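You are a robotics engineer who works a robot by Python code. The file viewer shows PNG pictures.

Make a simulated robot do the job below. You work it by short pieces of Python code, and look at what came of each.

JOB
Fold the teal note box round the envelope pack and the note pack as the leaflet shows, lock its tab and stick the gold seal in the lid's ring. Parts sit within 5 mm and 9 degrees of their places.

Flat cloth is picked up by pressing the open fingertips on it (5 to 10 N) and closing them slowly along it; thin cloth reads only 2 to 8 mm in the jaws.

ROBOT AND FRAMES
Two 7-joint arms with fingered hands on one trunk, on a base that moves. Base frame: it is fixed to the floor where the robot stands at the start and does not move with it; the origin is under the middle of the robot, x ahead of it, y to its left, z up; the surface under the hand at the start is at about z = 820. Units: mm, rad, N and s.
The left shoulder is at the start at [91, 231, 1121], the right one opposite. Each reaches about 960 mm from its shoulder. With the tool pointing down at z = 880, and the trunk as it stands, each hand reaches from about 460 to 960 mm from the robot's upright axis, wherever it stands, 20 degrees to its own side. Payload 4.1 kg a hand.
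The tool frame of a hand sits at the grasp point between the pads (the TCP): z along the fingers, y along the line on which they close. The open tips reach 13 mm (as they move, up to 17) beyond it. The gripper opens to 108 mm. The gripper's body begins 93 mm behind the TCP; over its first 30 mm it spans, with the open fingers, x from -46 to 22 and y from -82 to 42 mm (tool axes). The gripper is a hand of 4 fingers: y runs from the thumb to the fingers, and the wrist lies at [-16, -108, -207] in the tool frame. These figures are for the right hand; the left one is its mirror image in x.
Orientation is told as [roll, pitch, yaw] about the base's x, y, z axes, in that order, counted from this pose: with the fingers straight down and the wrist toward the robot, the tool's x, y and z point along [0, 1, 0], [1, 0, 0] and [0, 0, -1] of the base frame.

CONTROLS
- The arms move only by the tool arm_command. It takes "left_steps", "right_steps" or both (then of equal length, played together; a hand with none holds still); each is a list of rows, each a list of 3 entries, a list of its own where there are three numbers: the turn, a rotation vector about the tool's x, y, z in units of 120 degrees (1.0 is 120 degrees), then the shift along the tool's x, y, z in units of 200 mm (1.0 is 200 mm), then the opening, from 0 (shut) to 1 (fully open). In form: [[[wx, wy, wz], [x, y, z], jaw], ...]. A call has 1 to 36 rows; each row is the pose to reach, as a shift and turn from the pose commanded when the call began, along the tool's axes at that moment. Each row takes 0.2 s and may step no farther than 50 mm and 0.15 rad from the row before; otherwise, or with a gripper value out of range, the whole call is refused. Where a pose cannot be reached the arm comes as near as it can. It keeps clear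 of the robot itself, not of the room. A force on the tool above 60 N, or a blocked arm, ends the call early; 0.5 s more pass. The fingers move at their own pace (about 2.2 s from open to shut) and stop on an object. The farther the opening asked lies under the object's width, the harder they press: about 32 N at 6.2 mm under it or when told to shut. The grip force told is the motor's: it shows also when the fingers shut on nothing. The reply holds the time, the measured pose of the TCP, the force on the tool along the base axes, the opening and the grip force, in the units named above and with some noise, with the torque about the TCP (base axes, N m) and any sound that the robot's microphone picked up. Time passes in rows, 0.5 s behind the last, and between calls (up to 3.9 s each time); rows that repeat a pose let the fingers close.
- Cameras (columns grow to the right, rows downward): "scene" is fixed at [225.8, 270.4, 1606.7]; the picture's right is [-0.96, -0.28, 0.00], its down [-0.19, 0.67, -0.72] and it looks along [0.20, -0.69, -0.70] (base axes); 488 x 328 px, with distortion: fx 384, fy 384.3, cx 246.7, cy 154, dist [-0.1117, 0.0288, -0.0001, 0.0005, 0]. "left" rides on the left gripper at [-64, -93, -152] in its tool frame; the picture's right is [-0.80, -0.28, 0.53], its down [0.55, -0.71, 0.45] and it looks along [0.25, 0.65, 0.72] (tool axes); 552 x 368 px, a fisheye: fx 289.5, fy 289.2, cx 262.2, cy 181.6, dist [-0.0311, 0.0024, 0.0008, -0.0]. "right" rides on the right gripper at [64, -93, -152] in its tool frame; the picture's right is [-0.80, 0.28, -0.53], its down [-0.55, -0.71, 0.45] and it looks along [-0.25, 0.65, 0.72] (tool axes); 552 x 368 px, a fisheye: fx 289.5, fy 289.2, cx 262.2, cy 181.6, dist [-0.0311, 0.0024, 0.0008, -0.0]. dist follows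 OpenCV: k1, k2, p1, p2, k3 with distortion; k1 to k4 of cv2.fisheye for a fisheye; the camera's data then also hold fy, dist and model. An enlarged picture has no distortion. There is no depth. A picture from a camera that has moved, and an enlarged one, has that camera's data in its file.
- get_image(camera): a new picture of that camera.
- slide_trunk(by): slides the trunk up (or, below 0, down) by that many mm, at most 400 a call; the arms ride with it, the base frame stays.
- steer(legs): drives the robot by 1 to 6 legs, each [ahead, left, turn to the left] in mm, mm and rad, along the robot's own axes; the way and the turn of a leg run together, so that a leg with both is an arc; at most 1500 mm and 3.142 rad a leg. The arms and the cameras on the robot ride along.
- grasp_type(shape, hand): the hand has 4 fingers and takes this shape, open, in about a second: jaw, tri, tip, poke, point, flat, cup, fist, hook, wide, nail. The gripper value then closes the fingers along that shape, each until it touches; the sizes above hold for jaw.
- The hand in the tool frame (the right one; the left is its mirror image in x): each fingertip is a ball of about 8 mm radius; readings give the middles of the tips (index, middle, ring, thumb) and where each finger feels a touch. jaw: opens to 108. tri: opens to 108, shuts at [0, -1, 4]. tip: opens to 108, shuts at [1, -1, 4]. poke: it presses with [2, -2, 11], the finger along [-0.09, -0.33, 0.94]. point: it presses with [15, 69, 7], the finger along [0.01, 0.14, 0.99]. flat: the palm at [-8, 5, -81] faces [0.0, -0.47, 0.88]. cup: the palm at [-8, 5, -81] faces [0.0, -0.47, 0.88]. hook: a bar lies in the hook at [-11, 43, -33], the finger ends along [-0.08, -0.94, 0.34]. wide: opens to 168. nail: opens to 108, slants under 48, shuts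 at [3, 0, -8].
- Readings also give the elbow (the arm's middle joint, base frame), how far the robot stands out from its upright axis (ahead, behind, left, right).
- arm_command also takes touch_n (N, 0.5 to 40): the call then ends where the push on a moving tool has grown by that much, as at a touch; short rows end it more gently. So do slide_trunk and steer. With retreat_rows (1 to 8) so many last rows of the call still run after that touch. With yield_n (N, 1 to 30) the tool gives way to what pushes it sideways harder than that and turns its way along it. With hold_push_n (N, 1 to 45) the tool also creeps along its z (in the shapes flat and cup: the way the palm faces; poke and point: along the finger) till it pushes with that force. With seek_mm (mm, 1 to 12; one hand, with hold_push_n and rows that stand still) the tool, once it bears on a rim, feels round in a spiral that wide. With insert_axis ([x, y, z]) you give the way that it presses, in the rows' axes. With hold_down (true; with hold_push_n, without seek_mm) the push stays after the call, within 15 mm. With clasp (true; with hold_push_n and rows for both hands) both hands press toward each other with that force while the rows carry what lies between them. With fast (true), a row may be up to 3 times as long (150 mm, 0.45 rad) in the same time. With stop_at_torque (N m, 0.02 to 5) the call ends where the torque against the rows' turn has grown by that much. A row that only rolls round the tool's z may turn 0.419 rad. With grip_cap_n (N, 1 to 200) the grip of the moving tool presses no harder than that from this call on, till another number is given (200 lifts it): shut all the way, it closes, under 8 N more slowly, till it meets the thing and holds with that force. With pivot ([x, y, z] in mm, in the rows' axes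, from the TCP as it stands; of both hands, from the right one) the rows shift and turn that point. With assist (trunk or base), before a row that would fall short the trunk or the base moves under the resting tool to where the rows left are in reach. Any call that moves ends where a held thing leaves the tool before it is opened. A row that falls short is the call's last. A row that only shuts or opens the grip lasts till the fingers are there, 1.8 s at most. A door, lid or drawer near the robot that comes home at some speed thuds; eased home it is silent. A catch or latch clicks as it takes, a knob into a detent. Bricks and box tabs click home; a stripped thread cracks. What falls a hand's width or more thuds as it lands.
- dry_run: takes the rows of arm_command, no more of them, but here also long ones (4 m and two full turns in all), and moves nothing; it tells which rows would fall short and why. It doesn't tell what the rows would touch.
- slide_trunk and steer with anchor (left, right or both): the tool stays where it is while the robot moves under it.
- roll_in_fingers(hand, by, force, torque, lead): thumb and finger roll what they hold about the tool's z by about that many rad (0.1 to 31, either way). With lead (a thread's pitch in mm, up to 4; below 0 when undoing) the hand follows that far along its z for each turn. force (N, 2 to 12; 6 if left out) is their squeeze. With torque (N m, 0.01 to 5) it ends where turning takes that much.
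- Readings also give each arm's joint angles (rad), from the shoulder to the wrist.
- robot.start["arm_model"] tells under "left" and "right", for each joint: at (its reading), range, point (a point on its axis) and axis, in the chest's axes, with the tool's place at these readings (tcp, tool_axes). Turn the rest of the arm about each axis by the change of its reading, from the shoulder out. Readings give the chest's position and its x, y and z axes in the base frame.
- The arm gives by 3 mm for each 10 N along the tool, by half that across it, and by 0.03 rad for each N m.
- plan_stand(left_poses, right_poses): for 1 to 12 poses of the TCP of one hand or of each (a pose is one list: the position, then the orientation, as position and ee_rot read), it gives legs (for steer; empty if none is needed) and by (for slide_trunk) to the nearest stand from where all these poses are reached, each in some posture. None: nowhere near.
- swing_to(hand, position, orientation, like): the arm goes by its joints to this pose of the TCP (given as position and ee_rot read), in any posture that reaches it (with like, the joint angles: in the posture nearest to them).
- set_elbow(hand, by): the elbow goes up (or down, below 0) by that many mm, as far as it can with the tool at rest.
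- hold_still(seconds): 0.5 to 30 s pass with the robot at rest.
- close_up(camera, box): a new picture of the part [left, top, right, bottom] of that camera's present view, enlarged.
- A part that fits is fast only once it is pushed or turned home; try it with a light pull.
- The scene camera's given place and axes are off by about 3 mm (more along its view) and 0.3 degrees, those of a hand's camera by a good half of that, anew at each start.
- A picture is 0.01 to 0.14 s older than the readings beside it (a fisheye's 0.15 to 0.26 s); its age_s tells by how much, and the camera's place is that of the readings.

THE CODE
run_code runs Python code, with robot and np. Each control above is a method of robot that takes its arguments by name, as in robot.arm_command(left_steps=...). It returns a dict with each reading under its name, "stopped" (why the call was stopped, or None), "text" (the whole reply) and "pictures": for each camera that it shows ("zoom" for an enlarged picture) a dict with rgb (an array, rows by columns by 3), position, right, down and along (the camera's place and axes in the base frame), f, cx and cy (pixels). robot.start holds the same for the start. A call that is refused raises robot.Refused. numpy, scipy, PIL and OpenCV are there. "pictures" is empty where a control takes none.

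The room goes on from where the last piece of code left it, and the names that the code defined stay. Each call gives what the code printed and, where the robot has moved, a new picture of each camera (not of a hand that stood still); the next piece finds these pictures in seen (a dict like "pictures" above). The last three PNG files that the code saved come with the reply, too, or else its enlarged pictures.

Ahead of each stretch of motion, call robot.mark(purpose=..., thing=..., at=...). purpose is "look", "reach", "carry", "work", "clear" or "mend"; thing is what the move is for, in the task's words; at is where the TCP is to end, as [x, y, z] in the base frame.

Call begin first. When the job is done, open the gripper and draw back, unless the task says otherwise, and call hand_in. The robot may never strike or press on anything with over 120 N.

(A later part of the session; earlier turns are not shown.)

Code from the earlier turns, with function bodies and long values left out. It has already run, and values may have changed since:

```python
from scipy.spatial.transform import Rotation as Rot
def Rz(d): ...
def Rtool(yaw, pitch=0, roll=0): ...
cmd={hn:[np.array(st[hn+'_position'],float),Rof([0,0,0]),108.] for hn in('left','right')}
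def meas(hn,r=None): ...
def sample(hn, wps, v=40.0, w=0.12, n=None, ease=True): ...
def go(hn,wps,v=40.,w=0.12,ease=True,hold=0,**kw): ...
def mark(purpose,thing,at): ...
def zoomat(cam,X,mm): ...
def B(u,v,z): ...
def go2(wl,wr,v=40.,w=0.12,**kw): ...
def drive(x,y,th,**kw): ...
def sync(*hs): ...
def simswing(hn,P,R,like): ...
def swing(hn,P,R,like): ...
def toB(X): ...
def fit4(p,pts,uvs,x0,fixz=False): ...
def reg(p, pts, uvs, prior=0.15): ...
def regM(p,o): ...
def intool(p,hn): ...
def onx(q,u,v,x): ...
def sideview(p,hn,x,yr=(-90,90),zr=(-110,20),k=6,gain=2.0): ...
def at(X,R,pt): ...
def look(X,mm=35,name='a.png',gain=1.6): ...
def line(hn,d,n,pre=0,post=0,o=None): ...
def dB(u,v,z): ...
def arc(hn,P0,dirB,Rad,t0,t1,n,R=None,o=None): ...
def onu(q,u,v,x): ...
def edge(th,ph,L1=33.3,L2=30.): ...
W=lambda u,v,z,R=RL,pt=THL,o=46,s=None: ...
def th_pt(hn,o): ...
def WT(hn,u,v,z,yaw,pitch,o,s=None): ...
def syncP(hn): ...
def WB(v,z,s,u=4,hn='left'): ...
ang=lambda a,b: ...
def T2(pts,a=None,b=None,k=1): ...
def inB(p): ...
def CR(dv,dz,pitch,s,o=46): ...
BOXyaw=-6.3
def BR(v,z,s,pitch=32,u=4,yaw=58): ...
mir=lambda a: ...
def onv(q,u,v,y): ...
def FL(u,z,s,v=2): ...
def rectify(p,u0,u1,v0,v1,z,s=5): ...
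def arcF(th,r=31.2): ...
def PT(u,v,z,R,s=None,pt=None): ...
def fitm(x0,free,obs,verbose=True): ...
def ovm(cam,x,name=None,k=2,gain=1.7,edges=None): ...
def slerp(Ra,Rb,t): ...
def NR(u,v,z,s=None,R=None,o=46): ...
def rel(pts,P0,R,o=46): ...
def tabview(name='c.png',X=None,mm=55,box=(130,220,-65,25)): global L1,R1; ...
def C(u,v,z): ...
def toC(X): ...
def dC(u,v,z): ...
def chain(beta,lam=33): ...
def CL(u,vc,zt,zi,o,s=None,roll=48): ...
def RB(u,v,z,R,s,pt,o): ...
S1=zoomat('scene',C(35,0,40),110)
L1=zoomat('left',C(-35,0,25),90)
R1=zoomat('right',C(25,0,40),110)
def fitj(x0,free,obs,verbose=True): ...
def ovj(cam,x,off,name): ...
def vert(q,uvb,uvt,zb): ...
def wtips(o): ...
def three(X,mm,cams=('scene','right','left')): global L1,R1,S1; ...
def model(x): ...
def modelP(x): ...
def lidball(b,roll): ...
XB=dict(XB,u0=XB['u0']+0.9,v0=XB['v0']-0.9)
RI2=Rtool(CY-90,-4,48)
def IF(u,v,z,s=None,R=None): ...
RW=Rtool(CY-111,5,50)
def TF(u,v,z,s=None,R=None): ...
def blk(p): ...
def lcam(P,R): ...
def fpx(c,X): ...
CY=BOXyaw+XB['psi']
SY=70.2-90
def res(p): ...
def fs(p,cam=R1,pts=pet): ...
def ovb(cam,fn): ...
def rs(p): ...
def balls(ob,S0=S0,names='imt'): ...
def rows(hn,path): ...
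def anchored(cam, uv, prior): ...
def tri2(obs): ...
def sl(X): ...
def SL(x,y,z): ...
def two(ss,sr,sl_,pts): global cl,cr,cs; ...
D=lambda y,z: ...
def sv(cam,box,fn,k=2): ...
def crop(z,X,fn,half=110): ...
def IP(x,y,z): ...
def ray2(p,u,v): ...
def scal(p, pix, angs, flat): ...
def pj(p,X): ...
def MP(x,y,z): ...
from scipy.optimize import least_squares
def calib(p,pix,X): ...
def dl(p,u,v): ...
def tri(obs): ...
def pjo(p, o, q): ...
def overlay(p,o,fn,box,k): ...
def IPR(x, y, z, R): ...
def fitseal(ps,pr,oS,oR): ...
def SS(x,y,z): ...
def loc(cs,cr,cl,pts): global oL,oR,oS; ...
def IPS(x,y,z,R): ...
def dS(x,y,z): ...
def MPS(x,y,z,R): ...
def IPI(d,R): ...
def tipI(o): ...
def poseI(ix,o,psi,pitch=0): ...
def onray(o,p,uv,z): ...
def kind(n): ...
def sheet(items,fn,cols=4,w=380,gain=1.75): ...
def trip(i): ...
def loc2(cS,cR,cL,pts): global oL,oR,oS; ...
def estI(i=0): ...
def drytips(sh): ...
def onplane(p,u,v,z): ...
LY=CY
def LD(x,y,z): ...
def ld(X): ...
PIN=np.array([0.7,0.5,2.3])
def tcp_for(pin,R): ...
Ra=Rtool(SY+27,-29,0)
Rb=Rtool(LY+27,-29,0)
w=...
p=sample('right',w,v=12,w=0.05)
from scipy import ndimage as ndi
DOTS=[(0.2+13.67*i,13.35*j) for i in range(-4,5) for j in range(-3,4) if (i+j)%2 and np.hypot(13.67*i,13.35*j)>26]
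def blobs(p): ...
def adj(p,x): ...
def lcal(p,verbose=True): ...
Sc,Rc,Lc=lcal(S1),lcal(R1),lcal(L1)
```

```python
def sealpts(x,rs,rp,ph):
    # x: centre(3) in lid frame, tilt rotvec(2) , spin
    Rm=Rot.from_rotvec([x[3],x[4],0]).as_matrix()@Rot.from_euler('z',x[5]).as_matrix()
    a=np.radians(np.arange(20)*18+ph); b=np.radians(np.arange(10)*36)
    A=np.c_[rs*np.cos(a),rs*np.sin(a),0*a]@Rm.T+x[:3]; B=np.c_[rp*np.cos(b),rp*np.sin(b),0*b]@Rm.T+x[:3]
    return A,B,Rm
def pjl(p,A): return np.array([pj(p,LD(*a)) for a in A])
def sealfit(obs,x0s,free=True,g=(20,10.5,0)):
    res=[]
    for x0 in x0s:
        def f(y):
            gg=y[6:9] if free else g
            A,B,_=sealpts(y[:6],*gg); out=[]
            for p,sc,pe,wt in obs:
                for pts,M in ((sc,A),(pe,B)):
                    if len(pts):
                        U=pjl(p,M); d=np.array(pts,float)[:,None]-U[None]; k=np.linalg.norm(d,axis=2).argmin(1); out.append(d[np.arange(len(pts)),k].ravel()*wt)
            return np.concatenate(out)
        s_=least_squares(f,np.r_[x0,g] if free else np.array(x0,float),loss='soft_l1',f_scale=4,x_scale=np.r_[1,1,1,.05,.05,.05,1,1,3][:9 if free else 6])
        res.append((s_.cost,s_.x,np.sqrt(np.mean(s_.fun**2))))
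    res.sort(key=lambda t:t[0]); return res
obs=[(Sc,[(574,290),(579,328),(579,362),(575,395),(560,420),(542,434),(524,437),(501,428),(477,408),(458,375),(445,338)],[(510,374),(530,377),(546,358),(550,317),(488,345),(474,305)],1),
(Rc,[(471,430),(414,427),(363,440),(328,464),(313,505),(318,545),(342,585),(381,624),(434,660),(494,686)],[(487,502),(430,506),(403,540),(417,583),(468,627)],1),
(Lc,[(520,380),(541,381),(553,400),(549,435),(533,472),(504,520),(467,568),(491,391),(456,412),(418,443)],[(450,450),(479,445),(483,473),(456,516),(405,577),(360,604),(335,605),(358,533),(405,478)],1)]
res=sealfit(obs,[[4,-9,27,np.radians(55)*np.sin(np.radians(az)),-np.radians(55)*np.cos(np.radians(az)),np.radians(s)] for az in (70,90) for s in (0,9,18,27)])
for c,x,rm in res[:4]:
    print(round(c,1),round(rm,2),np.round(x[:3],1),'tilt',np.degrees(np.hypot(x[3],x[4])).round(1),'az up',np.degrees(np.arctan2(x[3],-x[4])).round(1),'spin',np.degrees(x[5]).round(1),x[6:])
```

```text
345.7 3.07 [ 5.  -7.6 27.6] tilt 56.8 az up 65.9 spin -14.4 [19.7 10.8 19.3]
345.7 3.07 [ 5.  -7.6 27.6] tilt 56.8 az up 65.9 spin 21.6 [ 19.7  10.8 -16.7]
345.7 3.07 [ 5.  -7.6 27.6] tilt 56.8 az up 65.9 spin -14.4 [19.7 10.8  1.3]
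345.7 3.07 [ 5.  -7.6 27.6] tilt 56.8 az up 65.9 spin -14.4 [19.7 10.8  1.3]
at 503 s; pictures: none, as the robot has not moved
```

```python
def pinm(): 
    P,R=meas('right'); return ld(P+R@PIN)
def pinc(): return ld(cmd['right'][0]+cmd['right'][1]@PIN)
off=pinc()-pinm(); print(off)
tg=[(-5,0,32),(-3.3,5,26),(-1,9.5,19.5)]
w=[(tcp_for(LD(*(np.array(t)+off*[0.6,0.6,1])),Rb),Rb,0) for t in tg]
mark('carry','gold seal',w[-1][0])
r=go('right',w,v=2.5,w=0.05,hold=2)
three(LD(0,0,8),42)
print(pinm(),pinc())
Sc,Rc,Lc=lcal(S1),lcal(R1),lcal(L1)
```

```text
[-3.  -0.2  1.5]
t 506.5 stopped None
right [319.2, -481.3, 879.3] rot [ 0.5 28.4 -4.2] F [-0.3, 0.2, 0.5] T [0.01, -0.05, -0.01] open 1.0 grip 4.4
   tips [[1.9, 6.9, 3.6], [-8.7, -2.6, -61.2], [-27.1, -5.7, -68.8], [1.1, -5.8, 3.5]] cmd-meas [-1.9 -3.2  0.2]
  > left_mean force: [-0.2, -0.25, 0.24]
  > right_mean force: [0.25, -0.52, 0.29]
  > right_touch: [[2.7, 2.0, 4.9], -, -, [2.3, 0.5, 3.5]]
  > right joints allow a turn about the tool's z of: [2.094, -2.269]
[ 1.   9.4 20.7] [-2.8  9.4 21. ]
n 3 of 30 shift [-2.9 -9.7] x [-1.8 -4.8 -2.3] [0.2 0.  0.2] rms 1.9908134633584544
n 2 of 14 shift [50.1 34.4] x [ 0.9  3.7 -3.5] [ 0.3 -0.1 -0.6] rms 0.823716383747519
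n 2 of 15 shift [  8.8 -25.9] x [1.  0.6 0.8] [-0.1 -0.3  0.2] rms 0.790246733962678
at 507 s; pictures: scene, right, a.png, b.png, c.png
```

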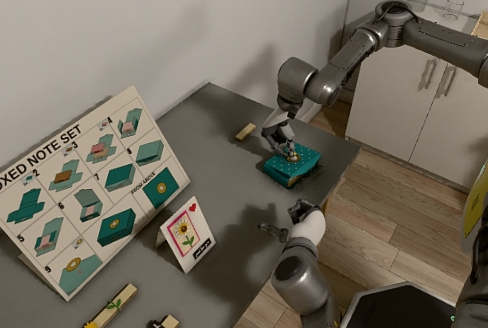

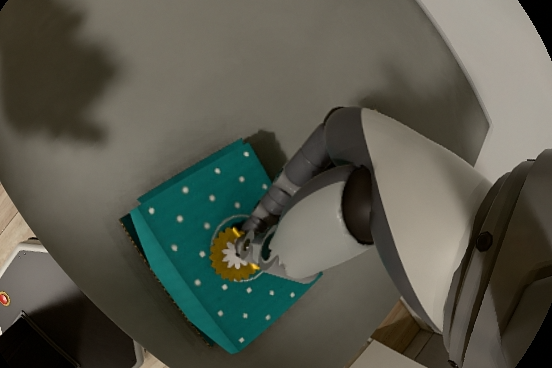

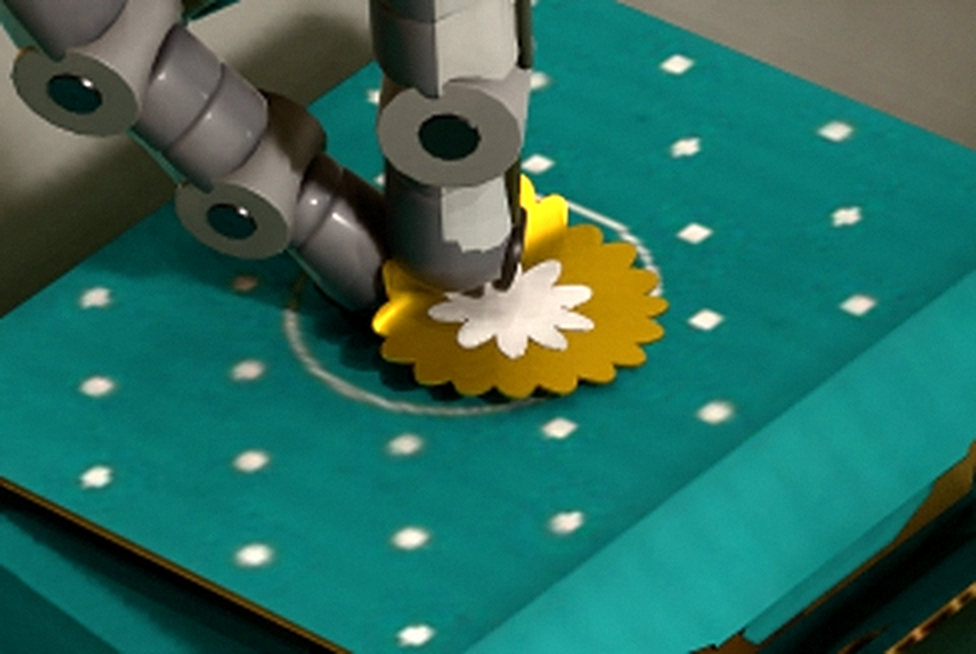

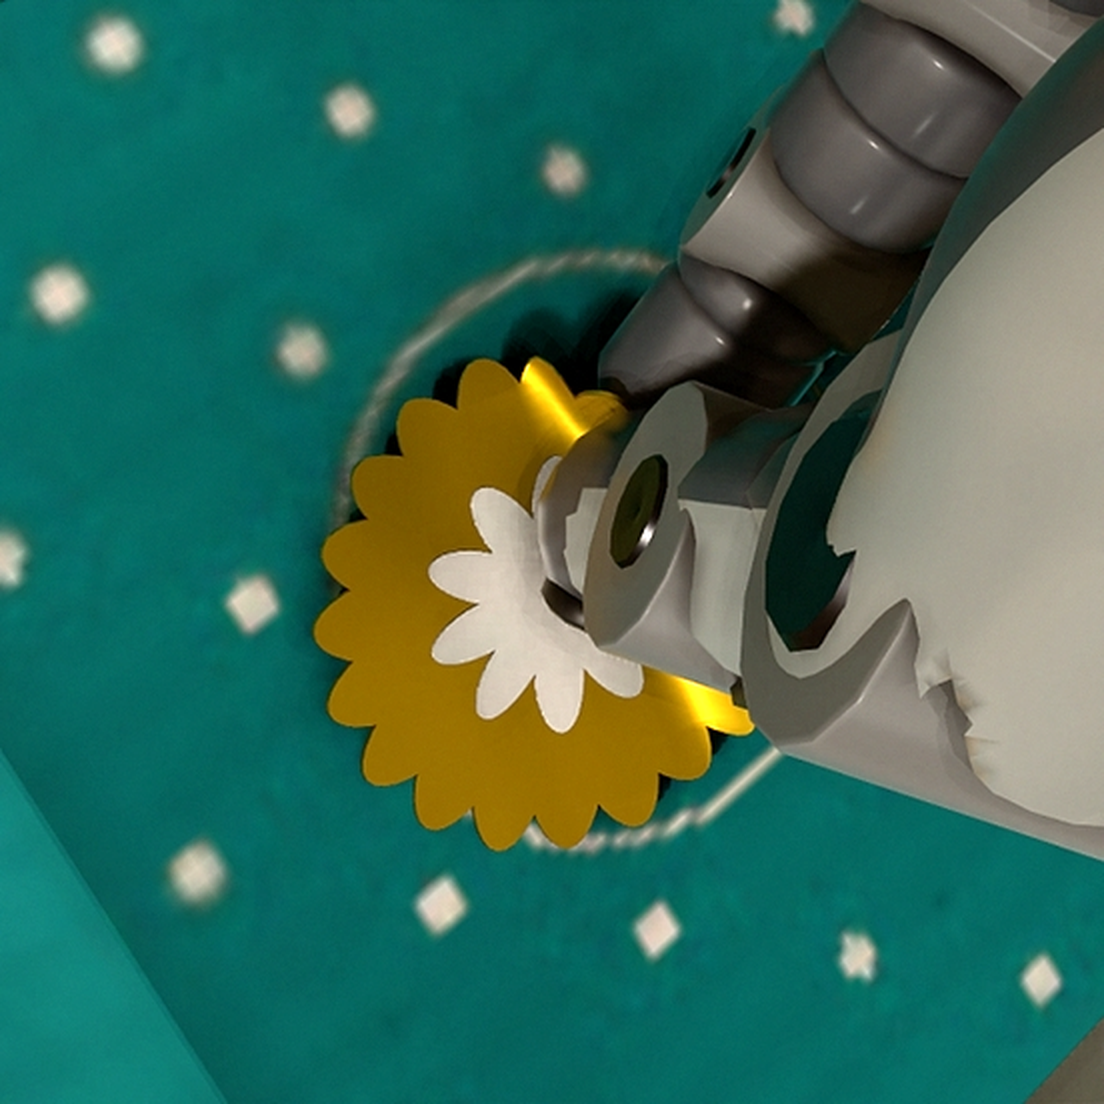

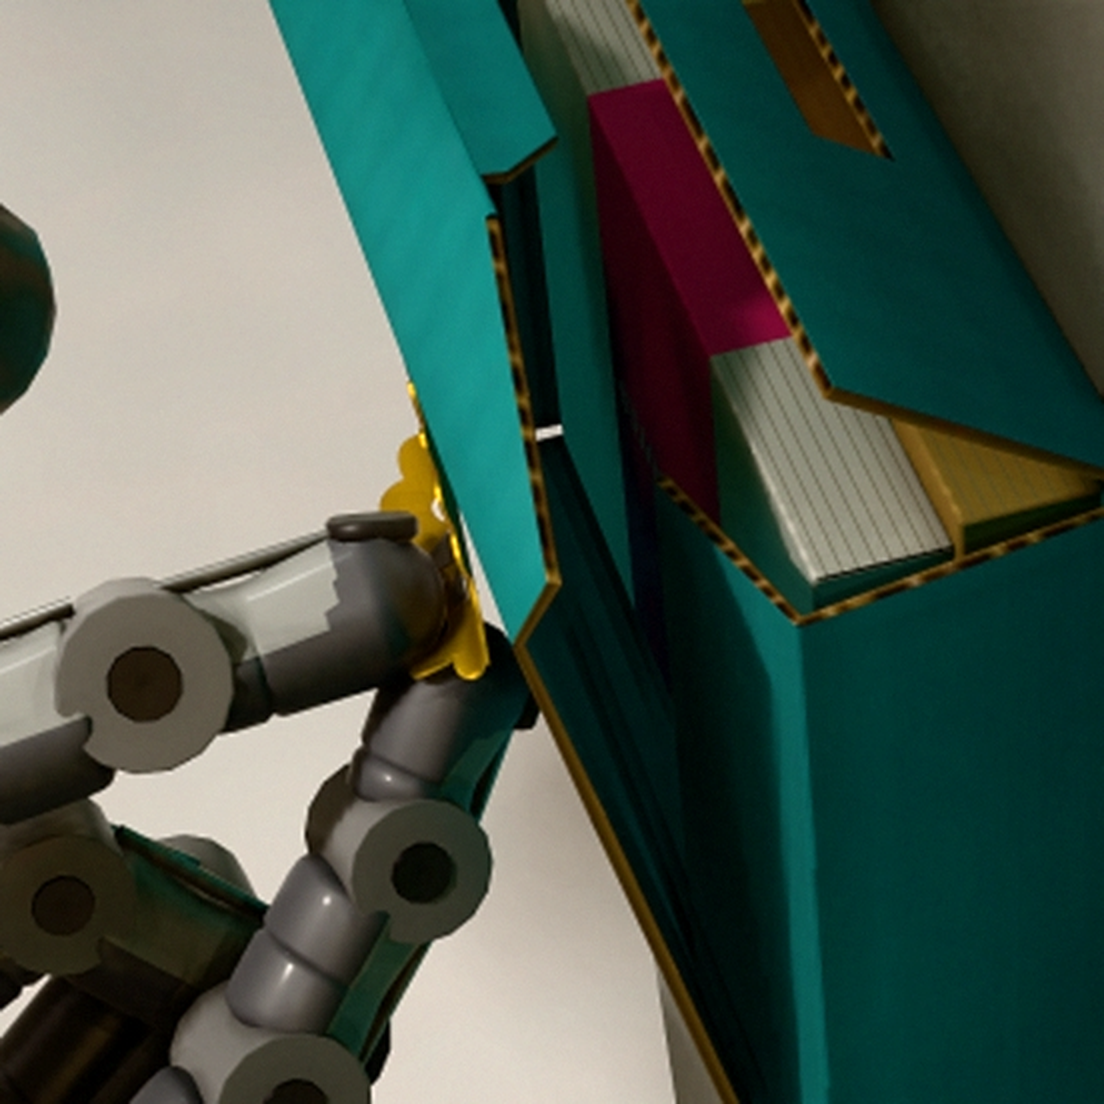

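```python
print(r['text'])
import os,types
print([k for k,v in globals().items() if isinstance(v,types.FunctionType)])
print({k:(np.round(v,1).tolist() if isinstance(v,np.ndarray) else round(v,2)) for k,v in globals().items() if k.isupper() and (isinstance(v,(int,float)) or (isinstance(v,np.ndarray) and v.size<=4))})
fs=sorted(os.listdir('pics')); print(len(fs),fs[:10],fs[-10:])
three(LD(0,-30,-5),85)
```

```text
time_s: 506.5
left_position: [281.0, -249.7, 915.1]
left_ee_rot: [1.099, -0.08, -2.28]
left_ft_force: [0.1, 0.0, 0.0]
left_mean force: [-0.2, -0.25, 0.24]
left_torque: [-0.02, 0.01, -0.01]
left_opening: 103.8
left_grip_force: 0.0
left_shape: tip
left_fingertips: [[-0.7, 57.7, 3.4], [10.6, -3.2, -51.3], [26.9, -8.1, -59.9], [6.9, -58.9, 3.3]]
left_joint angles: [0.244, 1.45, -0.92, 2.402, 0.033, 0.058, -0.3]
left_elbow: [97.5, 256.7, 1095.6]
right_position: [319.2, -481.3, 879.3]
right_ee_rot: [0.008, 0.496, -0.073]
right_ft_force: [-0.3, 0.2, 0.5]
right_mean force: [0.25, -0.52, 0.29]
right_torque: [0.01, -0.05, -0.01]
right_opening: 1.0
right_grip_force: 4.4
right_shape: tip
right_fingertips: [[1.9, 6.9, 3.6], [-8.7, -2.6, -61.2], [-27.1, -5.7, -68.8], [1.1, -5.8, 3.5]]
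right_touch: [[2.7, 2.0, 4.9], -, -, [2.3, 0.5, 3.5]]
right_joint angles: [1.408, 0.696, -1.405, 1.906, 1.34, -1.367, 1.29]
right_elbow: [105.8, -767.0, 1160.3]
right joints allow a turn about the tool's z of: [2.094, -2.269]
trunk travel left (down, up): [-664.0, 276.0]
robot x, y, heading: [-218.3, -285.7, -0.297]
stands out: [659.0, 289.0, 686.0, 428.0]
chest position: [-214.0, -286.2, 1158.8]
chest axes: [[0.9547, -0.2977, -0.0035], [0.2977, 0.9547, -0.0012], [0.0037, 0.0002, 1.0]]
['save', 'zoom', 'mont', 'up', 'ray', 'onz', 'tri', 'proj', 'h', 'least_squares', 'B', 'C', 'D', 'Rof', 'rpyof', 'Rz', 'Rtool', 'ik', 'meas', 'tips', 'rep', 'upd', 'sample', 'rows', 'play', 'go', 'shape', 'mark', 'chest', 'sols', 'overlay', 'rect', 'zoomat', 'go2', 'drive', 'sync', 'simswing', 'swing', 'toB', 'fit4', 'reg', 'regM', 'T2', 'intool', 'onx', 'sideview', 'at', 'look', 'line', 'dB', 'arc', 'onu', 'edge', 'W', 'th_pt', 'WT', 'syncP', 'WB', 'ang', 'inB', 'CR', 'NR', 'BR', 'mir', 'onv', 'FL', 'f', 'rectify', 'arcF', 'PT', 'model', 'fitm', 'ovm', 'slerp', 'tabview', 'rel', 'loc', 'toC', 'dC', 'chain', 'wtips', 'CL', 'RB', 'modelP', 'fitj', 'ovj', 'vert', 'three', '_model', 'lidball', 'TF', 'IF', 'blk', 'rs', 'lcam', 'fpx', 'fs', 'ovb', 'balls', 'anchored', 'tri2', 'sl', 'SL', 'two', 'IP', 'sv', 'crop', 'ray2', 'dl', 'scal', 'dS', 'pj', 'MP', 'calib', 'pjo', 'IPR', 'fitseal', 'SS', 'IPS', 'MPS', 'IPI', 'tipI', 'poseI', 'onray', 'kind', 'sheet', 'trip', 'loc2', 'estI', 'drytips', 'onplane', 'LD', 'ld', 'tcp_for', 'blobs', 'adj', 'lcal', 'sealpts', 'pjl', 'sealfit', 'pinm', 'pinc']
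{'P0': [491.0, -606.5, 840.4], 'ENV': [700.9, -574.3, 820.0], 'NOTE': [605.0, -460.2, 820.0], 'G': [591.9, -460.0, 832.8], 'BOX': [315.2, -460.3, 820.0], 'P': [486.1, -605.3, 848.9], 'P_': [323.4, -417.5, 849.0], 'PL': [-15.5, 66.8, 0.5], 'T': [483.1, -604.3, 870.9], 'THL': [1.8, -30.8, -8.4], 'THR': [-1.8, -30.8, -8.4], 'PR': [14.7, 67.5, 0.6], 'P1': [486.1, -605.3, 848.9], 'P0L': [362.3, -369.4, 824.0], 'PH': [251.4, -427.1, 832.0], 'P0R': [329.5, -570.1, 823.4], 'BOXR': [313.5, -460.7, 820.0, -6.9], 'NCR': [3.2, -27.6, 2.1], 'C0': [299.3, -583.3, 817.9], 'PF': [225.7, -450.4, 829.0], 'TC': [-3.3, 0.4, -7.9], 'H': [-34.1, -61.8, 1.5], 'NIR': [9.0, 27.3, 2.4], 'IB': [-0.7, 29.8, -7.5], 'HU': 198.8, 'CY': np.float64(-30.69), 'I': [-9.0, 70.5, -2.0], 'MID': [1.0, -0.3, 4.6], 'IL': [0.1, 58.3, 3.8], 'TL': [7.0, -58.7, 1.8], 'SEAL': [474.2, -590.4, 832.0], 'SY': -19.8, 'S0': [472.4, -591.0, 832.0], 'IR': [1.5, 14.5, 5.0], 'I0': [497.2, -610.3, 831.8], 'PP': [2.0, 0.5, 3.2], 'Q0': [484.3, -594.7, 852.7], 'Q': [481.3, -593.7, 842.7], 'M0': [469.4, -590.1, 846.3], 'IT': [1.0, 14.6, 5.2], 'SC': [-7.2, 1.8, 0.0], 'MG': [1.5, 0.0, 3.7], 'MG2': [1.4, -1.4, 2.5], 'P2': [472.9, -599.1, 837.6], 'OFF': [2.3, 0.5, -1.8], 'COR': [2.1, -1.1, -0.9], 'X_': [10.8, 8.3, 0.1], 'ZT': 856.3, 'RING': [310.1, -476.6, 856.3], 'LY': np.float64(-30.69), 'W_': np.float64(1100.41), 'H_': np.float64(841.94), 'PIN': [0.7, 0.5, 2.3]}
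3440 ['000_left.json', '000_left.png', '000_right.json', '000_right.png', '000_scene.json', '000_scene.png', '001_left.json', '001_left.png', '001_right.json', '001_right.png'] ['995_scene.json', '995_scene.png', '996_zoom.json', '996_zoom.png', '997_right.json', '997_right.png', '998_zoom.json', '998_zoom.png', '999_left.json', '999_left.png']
at 507 s; pictures: a.png, b.png, c.png
```

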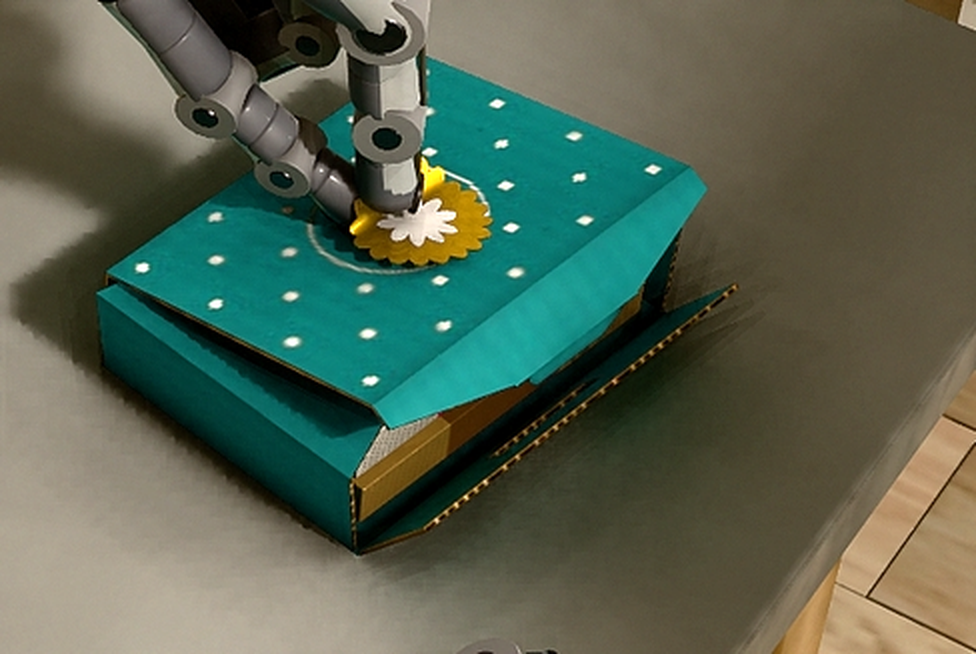

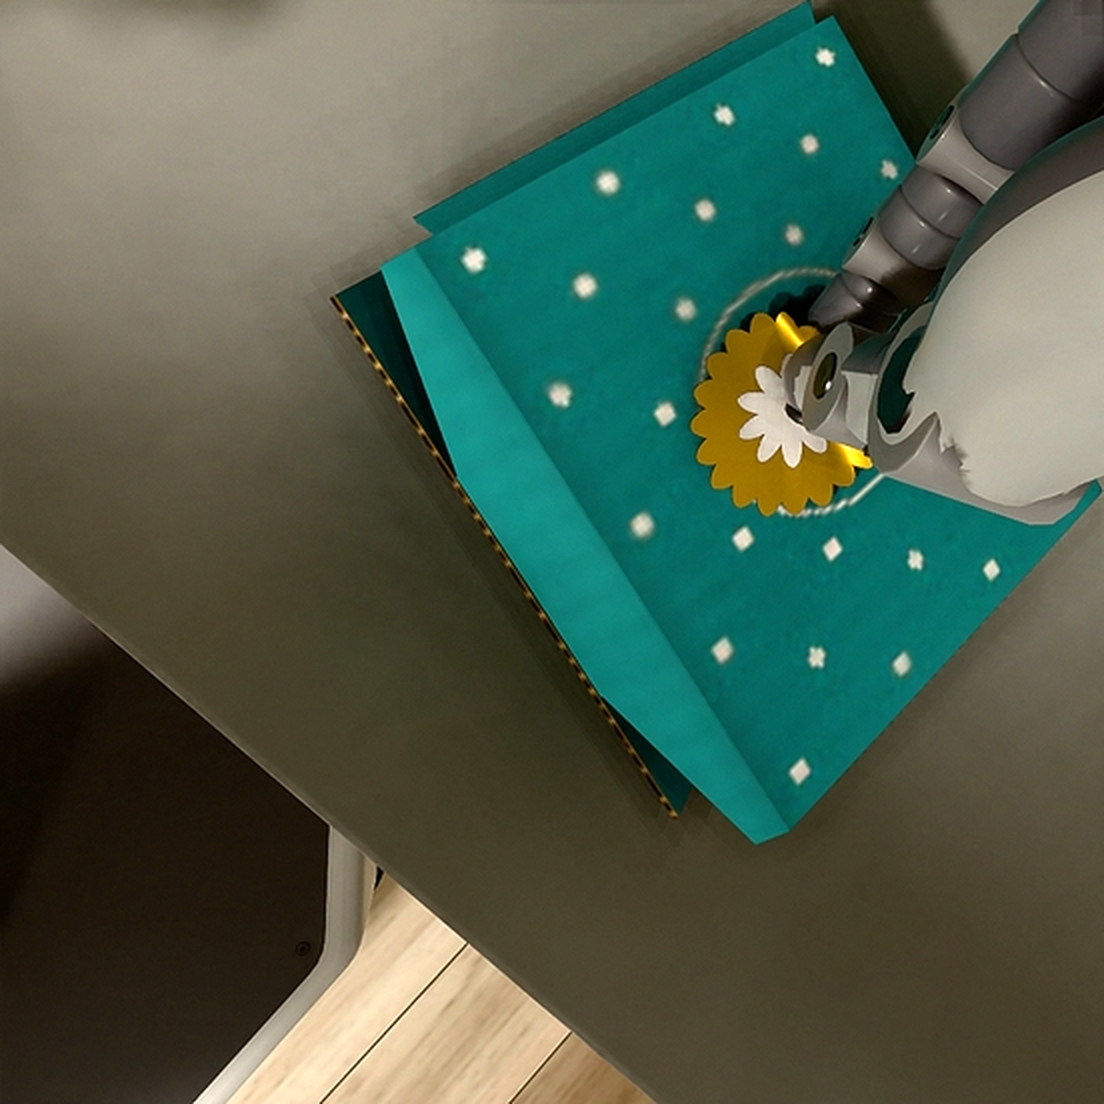

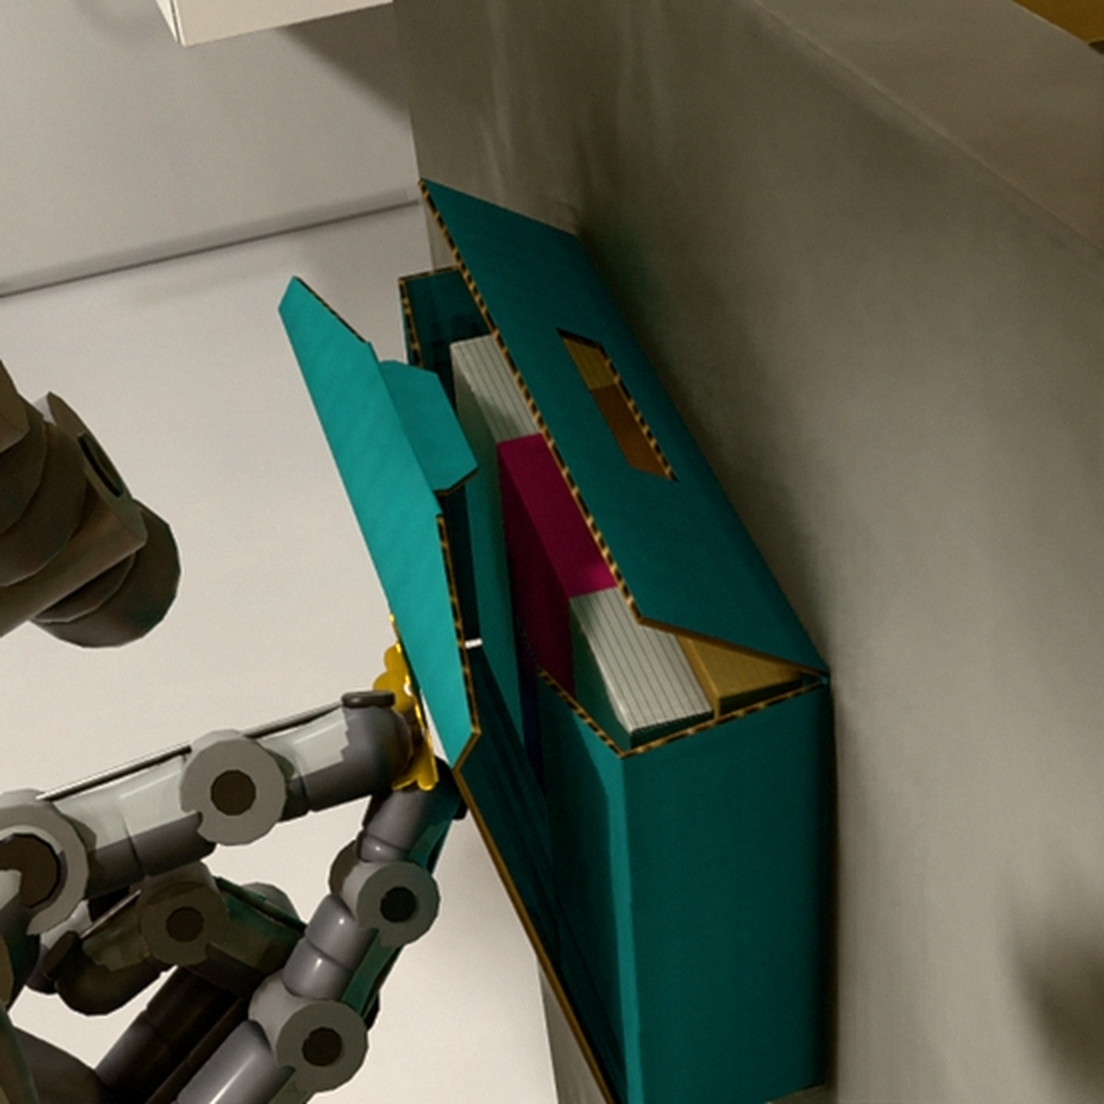

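```python
import json
print(json.load(open('pics/995_scene.json')))
print(os.listdir('.'))
```

```text
{'position': [225.8, 270.4, 1606.7], 'right': [-0.9612, -0.2759, 0.0], 'down': [-0.1928, 0.6716, -0.7154], 'along': [0.1974, -0.6876, -0.6987], 'f': 384.0, 'cx': 246.7, 'cy': 154.0, 'fy': 384.3, 'dist': [-0.1117, 0.0288, -0.0001, 0.0005, 0], 'model': 'radial', 'age_s': 0.043}
['za.png', 's3.png', 'now.json', '.link', '.new', 'a.png', '.mark', 'c.png', 'right_.png', '.shown', 's2.png', 's1.png', 'd.png', 'printed.txt', 'left_.png', 'pics', 'scene_.png', 'zc.png', 'zb.png', 'b.png']
at 507 s; pictures: none, as the robot has not moved
```

```python
names=sorted({f.rsplit('.',1)[0] for f in os.listdir('pics')},key=lambda n:int(n.split('_')[0]))
Z=[]
for n in names:
    j=json.load(open('pics/'+n+'.json'))
    if 'zoom' in n and j['position'][2]>1500: Z.append(n)
print(len(Z),Z[:3],Z[-1])
sel=[n for n in Z if 350<int(n.split('_')[0])<1000]
print(len(sel))
sheet(sel[::3][:42],'a.png',cols=6,w=300)
print(XB, BOXyaw)
```

```text
174 ['015_zoom', '016_zoom', '020_zoom'] 1604_zoom
66
{'u0': np.float64(-4.1720742604019625), 'v0': np.float64(-21.091496266940627), 'psi': np.float64(-24.388302404383435), 'tL': np.float64(87.96174971139861), 'pL': np.float64(73.39432002111019), 'tR': np.float64(89.38278420601141), 'pR': np.float64(73.38015551695976), 'tF': np.float64(87.5183199269656), 'tP': np.float64(83.29128065778552), 'tT': np.float64(83.84904535404304), 'wb': np.float64(33.983747192530345), 'tB': np.float64(90.02309627308514), 'tD': np.float64(90.05664922133994), 'z0': 0, 'na': np.float64(36.746312940282436), 'nb': np.float64(52.15645764290411), 'ea': 39, 'eb': 56.5, 'ez': np.float64(15.061822248491689), 'nz': np.float64(27.60778390586706), 'nu': np.float64(2.891266514790719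), 'nv': np.float64(0.06637561239902001), 'nr': np.float64(-0.18941018427997583), 'eu': np.float64(-0.9776384309954155), 'ev': np.float64(-1.3769060689403911), 'er': np.float64(-1.067863255193229), 'rx': 0, 'ry': 0, 'wl': np.float64(92.94841480723935), 'wf': np.float64(33.55913804089085), 's0': np.float64(9.74337145878663), 's1': np.float64(18.724595456998326), 'W': np.float64(45.212053215319756)} -6.3
at 507 s; pictures: a.png
```

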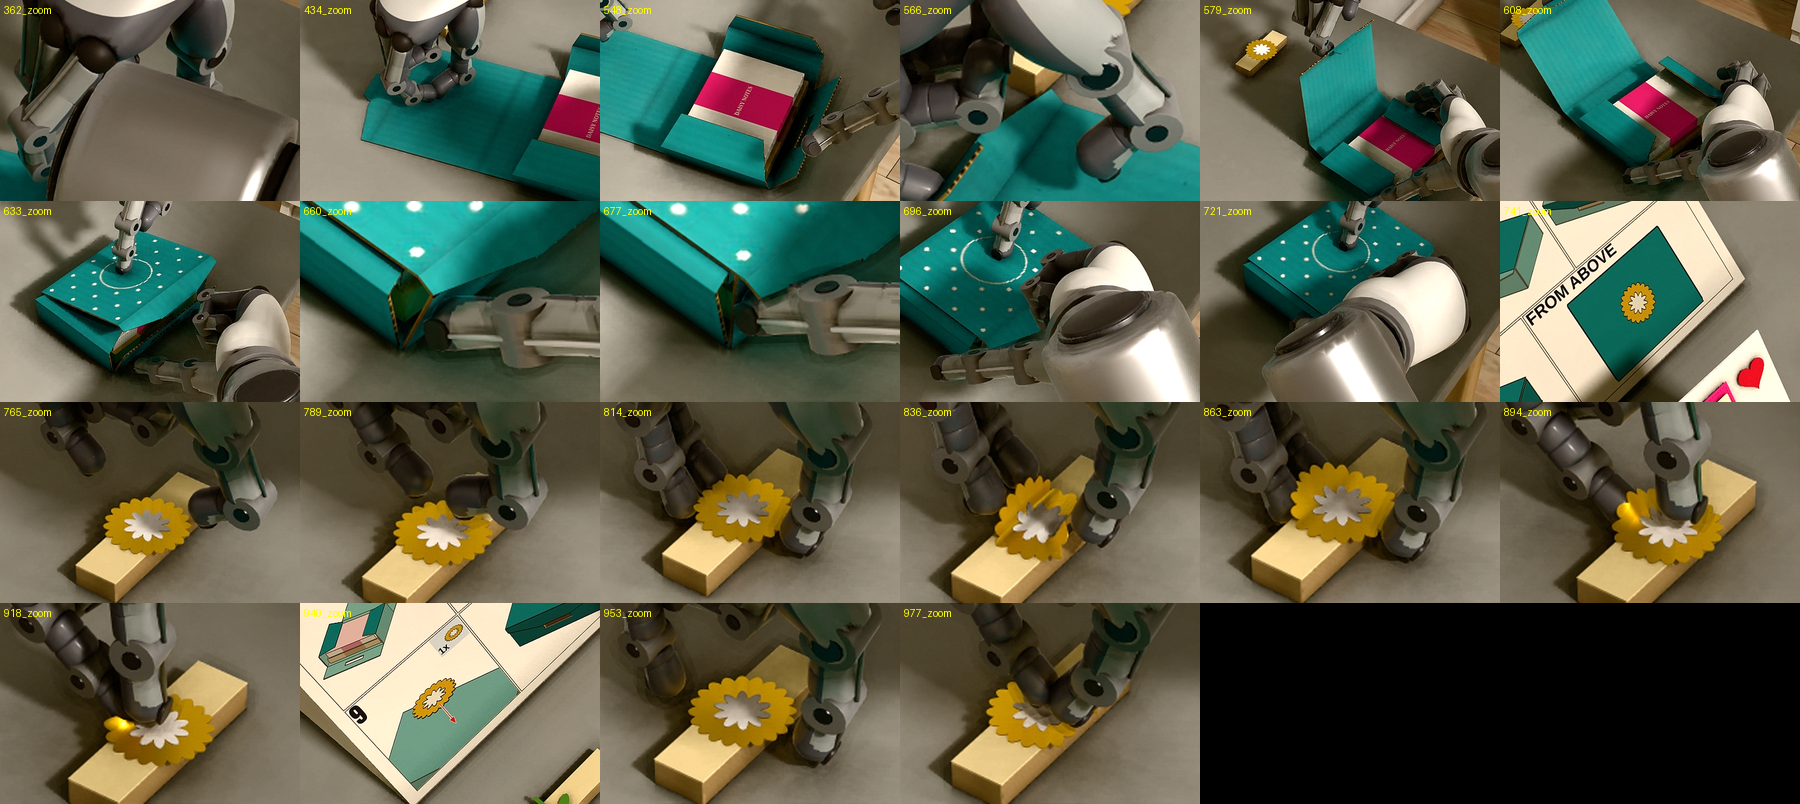

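```python
sel=[n for n in names if 620<=int(n.split('_')[0])<=745 and 'zoom' in n]
def kd(n):
    j=json.load(open('pics/'+n+'.json')); p=j['position']
    return 'scene' if p[2]>1500 else ('left' if p[2]<1000 and p[1]>-560 else 'right')
for n in sel: print(n,kd(n),json.load(open('pics/'+n+'.json'))['position'],end=' | ')
sheet([n for n in sel if kd(n)=='left'],'a.png',cols=5,w=360)
sheet([n for n in sel if kd(n)=='right'],'b.png',cols=5,w=360)
sheet([n for n in sel if kd(n)=='scene'],'c.png',cols=5,w=360)
print(); print('RW',np.round(RW,2),'RI2',np.round(RI2,2))
for nm in ('RW','RI2'): print(nm,np.round(Rz(-CY)@globals()[nm],2))
```

```text
620_zoom left [170.9, -292.8, 886.1] | 625_zoom scene [225.8, 270.4, 1606.7] | 627_zoom right [200.2, -577.1, 1051.2] | 629_zoom left [123.9, -257.8, 886.1] | 633_zoom scene [225.8, 270.4, 1606.7] | 635_zoom right [200.2, -577.2, 1051.1] | 637_zoom left [144.6, -280.6, 860.6] | 641_zoom scene [225.8, 270.4, 1606.7] | 643_zoom right [200.3, -579.6, 1049.2] | 645_zoom left [150.2, -283.1, 866.1] | 649_zoom scene [225.8, 270.4, 1606.7] | 651_zoom right [201.5, -579.8, 1038.4] | 653_zoom left [154.2, -286.4, 862.9] | 656_zoom right [201.5, -579.8, 1038.4] | 658_zoom left [154.2, -286.4, 862.9] | 660_zoom scene [225.8, 270.4, 1606.7] | 663_zoom scene [225.8, 270.4, 1606.7] | 665_zoom right [185.1, -611.6, 1000.7] | 667_zoom left [157.9, -288.6, 864.4] | 670_zoom right [185.1, -611.6, 1000.7] | 672_zoom scene [225.8, 270.4, 1606.7] | 675_zoom right [182.2, -612.2, 998.1] | 677_zoom scene [225.8, 270.4, 1606.7] | 682_zoom scene [225.8, 270.4, 1606.7] | 684_zoom right [182.2, -612.2, 998.1] | 686_zoom left [161.0, -289.3, 865.8] | 689_zoom scene [225.8, 270.4, 1606.7] | 691_zoom right [184.6, -611.2, 999.1] | 693_zoom left [190.9, -233.1, 935.8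] | 696_zoom scene [225.8, 270.4, 1606.7] | 698_zoom right [184.6, -611.2, 999.1] | 700_zoom left [190.9, -233.1, 935.8] | 703_zoom scene [225.8, 270.4, 1606.7] | 705_zoom right [185.3, -610.8, 999.2] | 707_zoom left [191.1, -232.4, 914.1] | 711_zoom scene [225.8, 270.4, 1606.7] | 713_zoom right [185.3, -610.0, 999.2] | 715_zoom left [199.0, -236.1, 910.5] | 721_zoom scene [225.8, 270.4, 1606.7] | 723_zoom right [185.4, -610.5, 999.0] | 725_zoom left [250.4, -242.0, 886.2] | 729_zoom scene [225.8, 270.4, 1606.7] | 731_zoom right [185.9, -611.9, 1000.1] | 733_zoom left [247.4, -244.1, 886.6] | 736_zoom scene [225.8, 270.4, 1606.7] | 738_zoom right [185.9, -611.9, 1000.1] | 740_zoom left [247.4, -244.1, 886.6] | 741_zoom scene [225.8, 270.4, 1606.7] | 742_zoom right [185.9, -611.9, 1000.1] | 745_zoom scene [225.8, 270.4, 1606.7] | 
RW [[ 0.5 -0.8  0.4]
 [-0.5 -0.6 -0.6]
 [ 0.8  0.1 -0.6]] RI2 [[ 0.6 -0.5  0.7]
 [-0.4 -0.9 -0.3]
 [ 0.7 -0.1 -0.7]]
RW [[ 0.6 -0.4  0.7]
 [-0.2 -0.9 -0.3]
 [ 0.8  0.1 -0.6]]
RI2 [[ 0.7  0.   0.7]
 [-0.  -1.   0.1]
 [ 0.7 -0.1 -0.7]]
at 507 s; pictures: a.png, b.png, c.png
```

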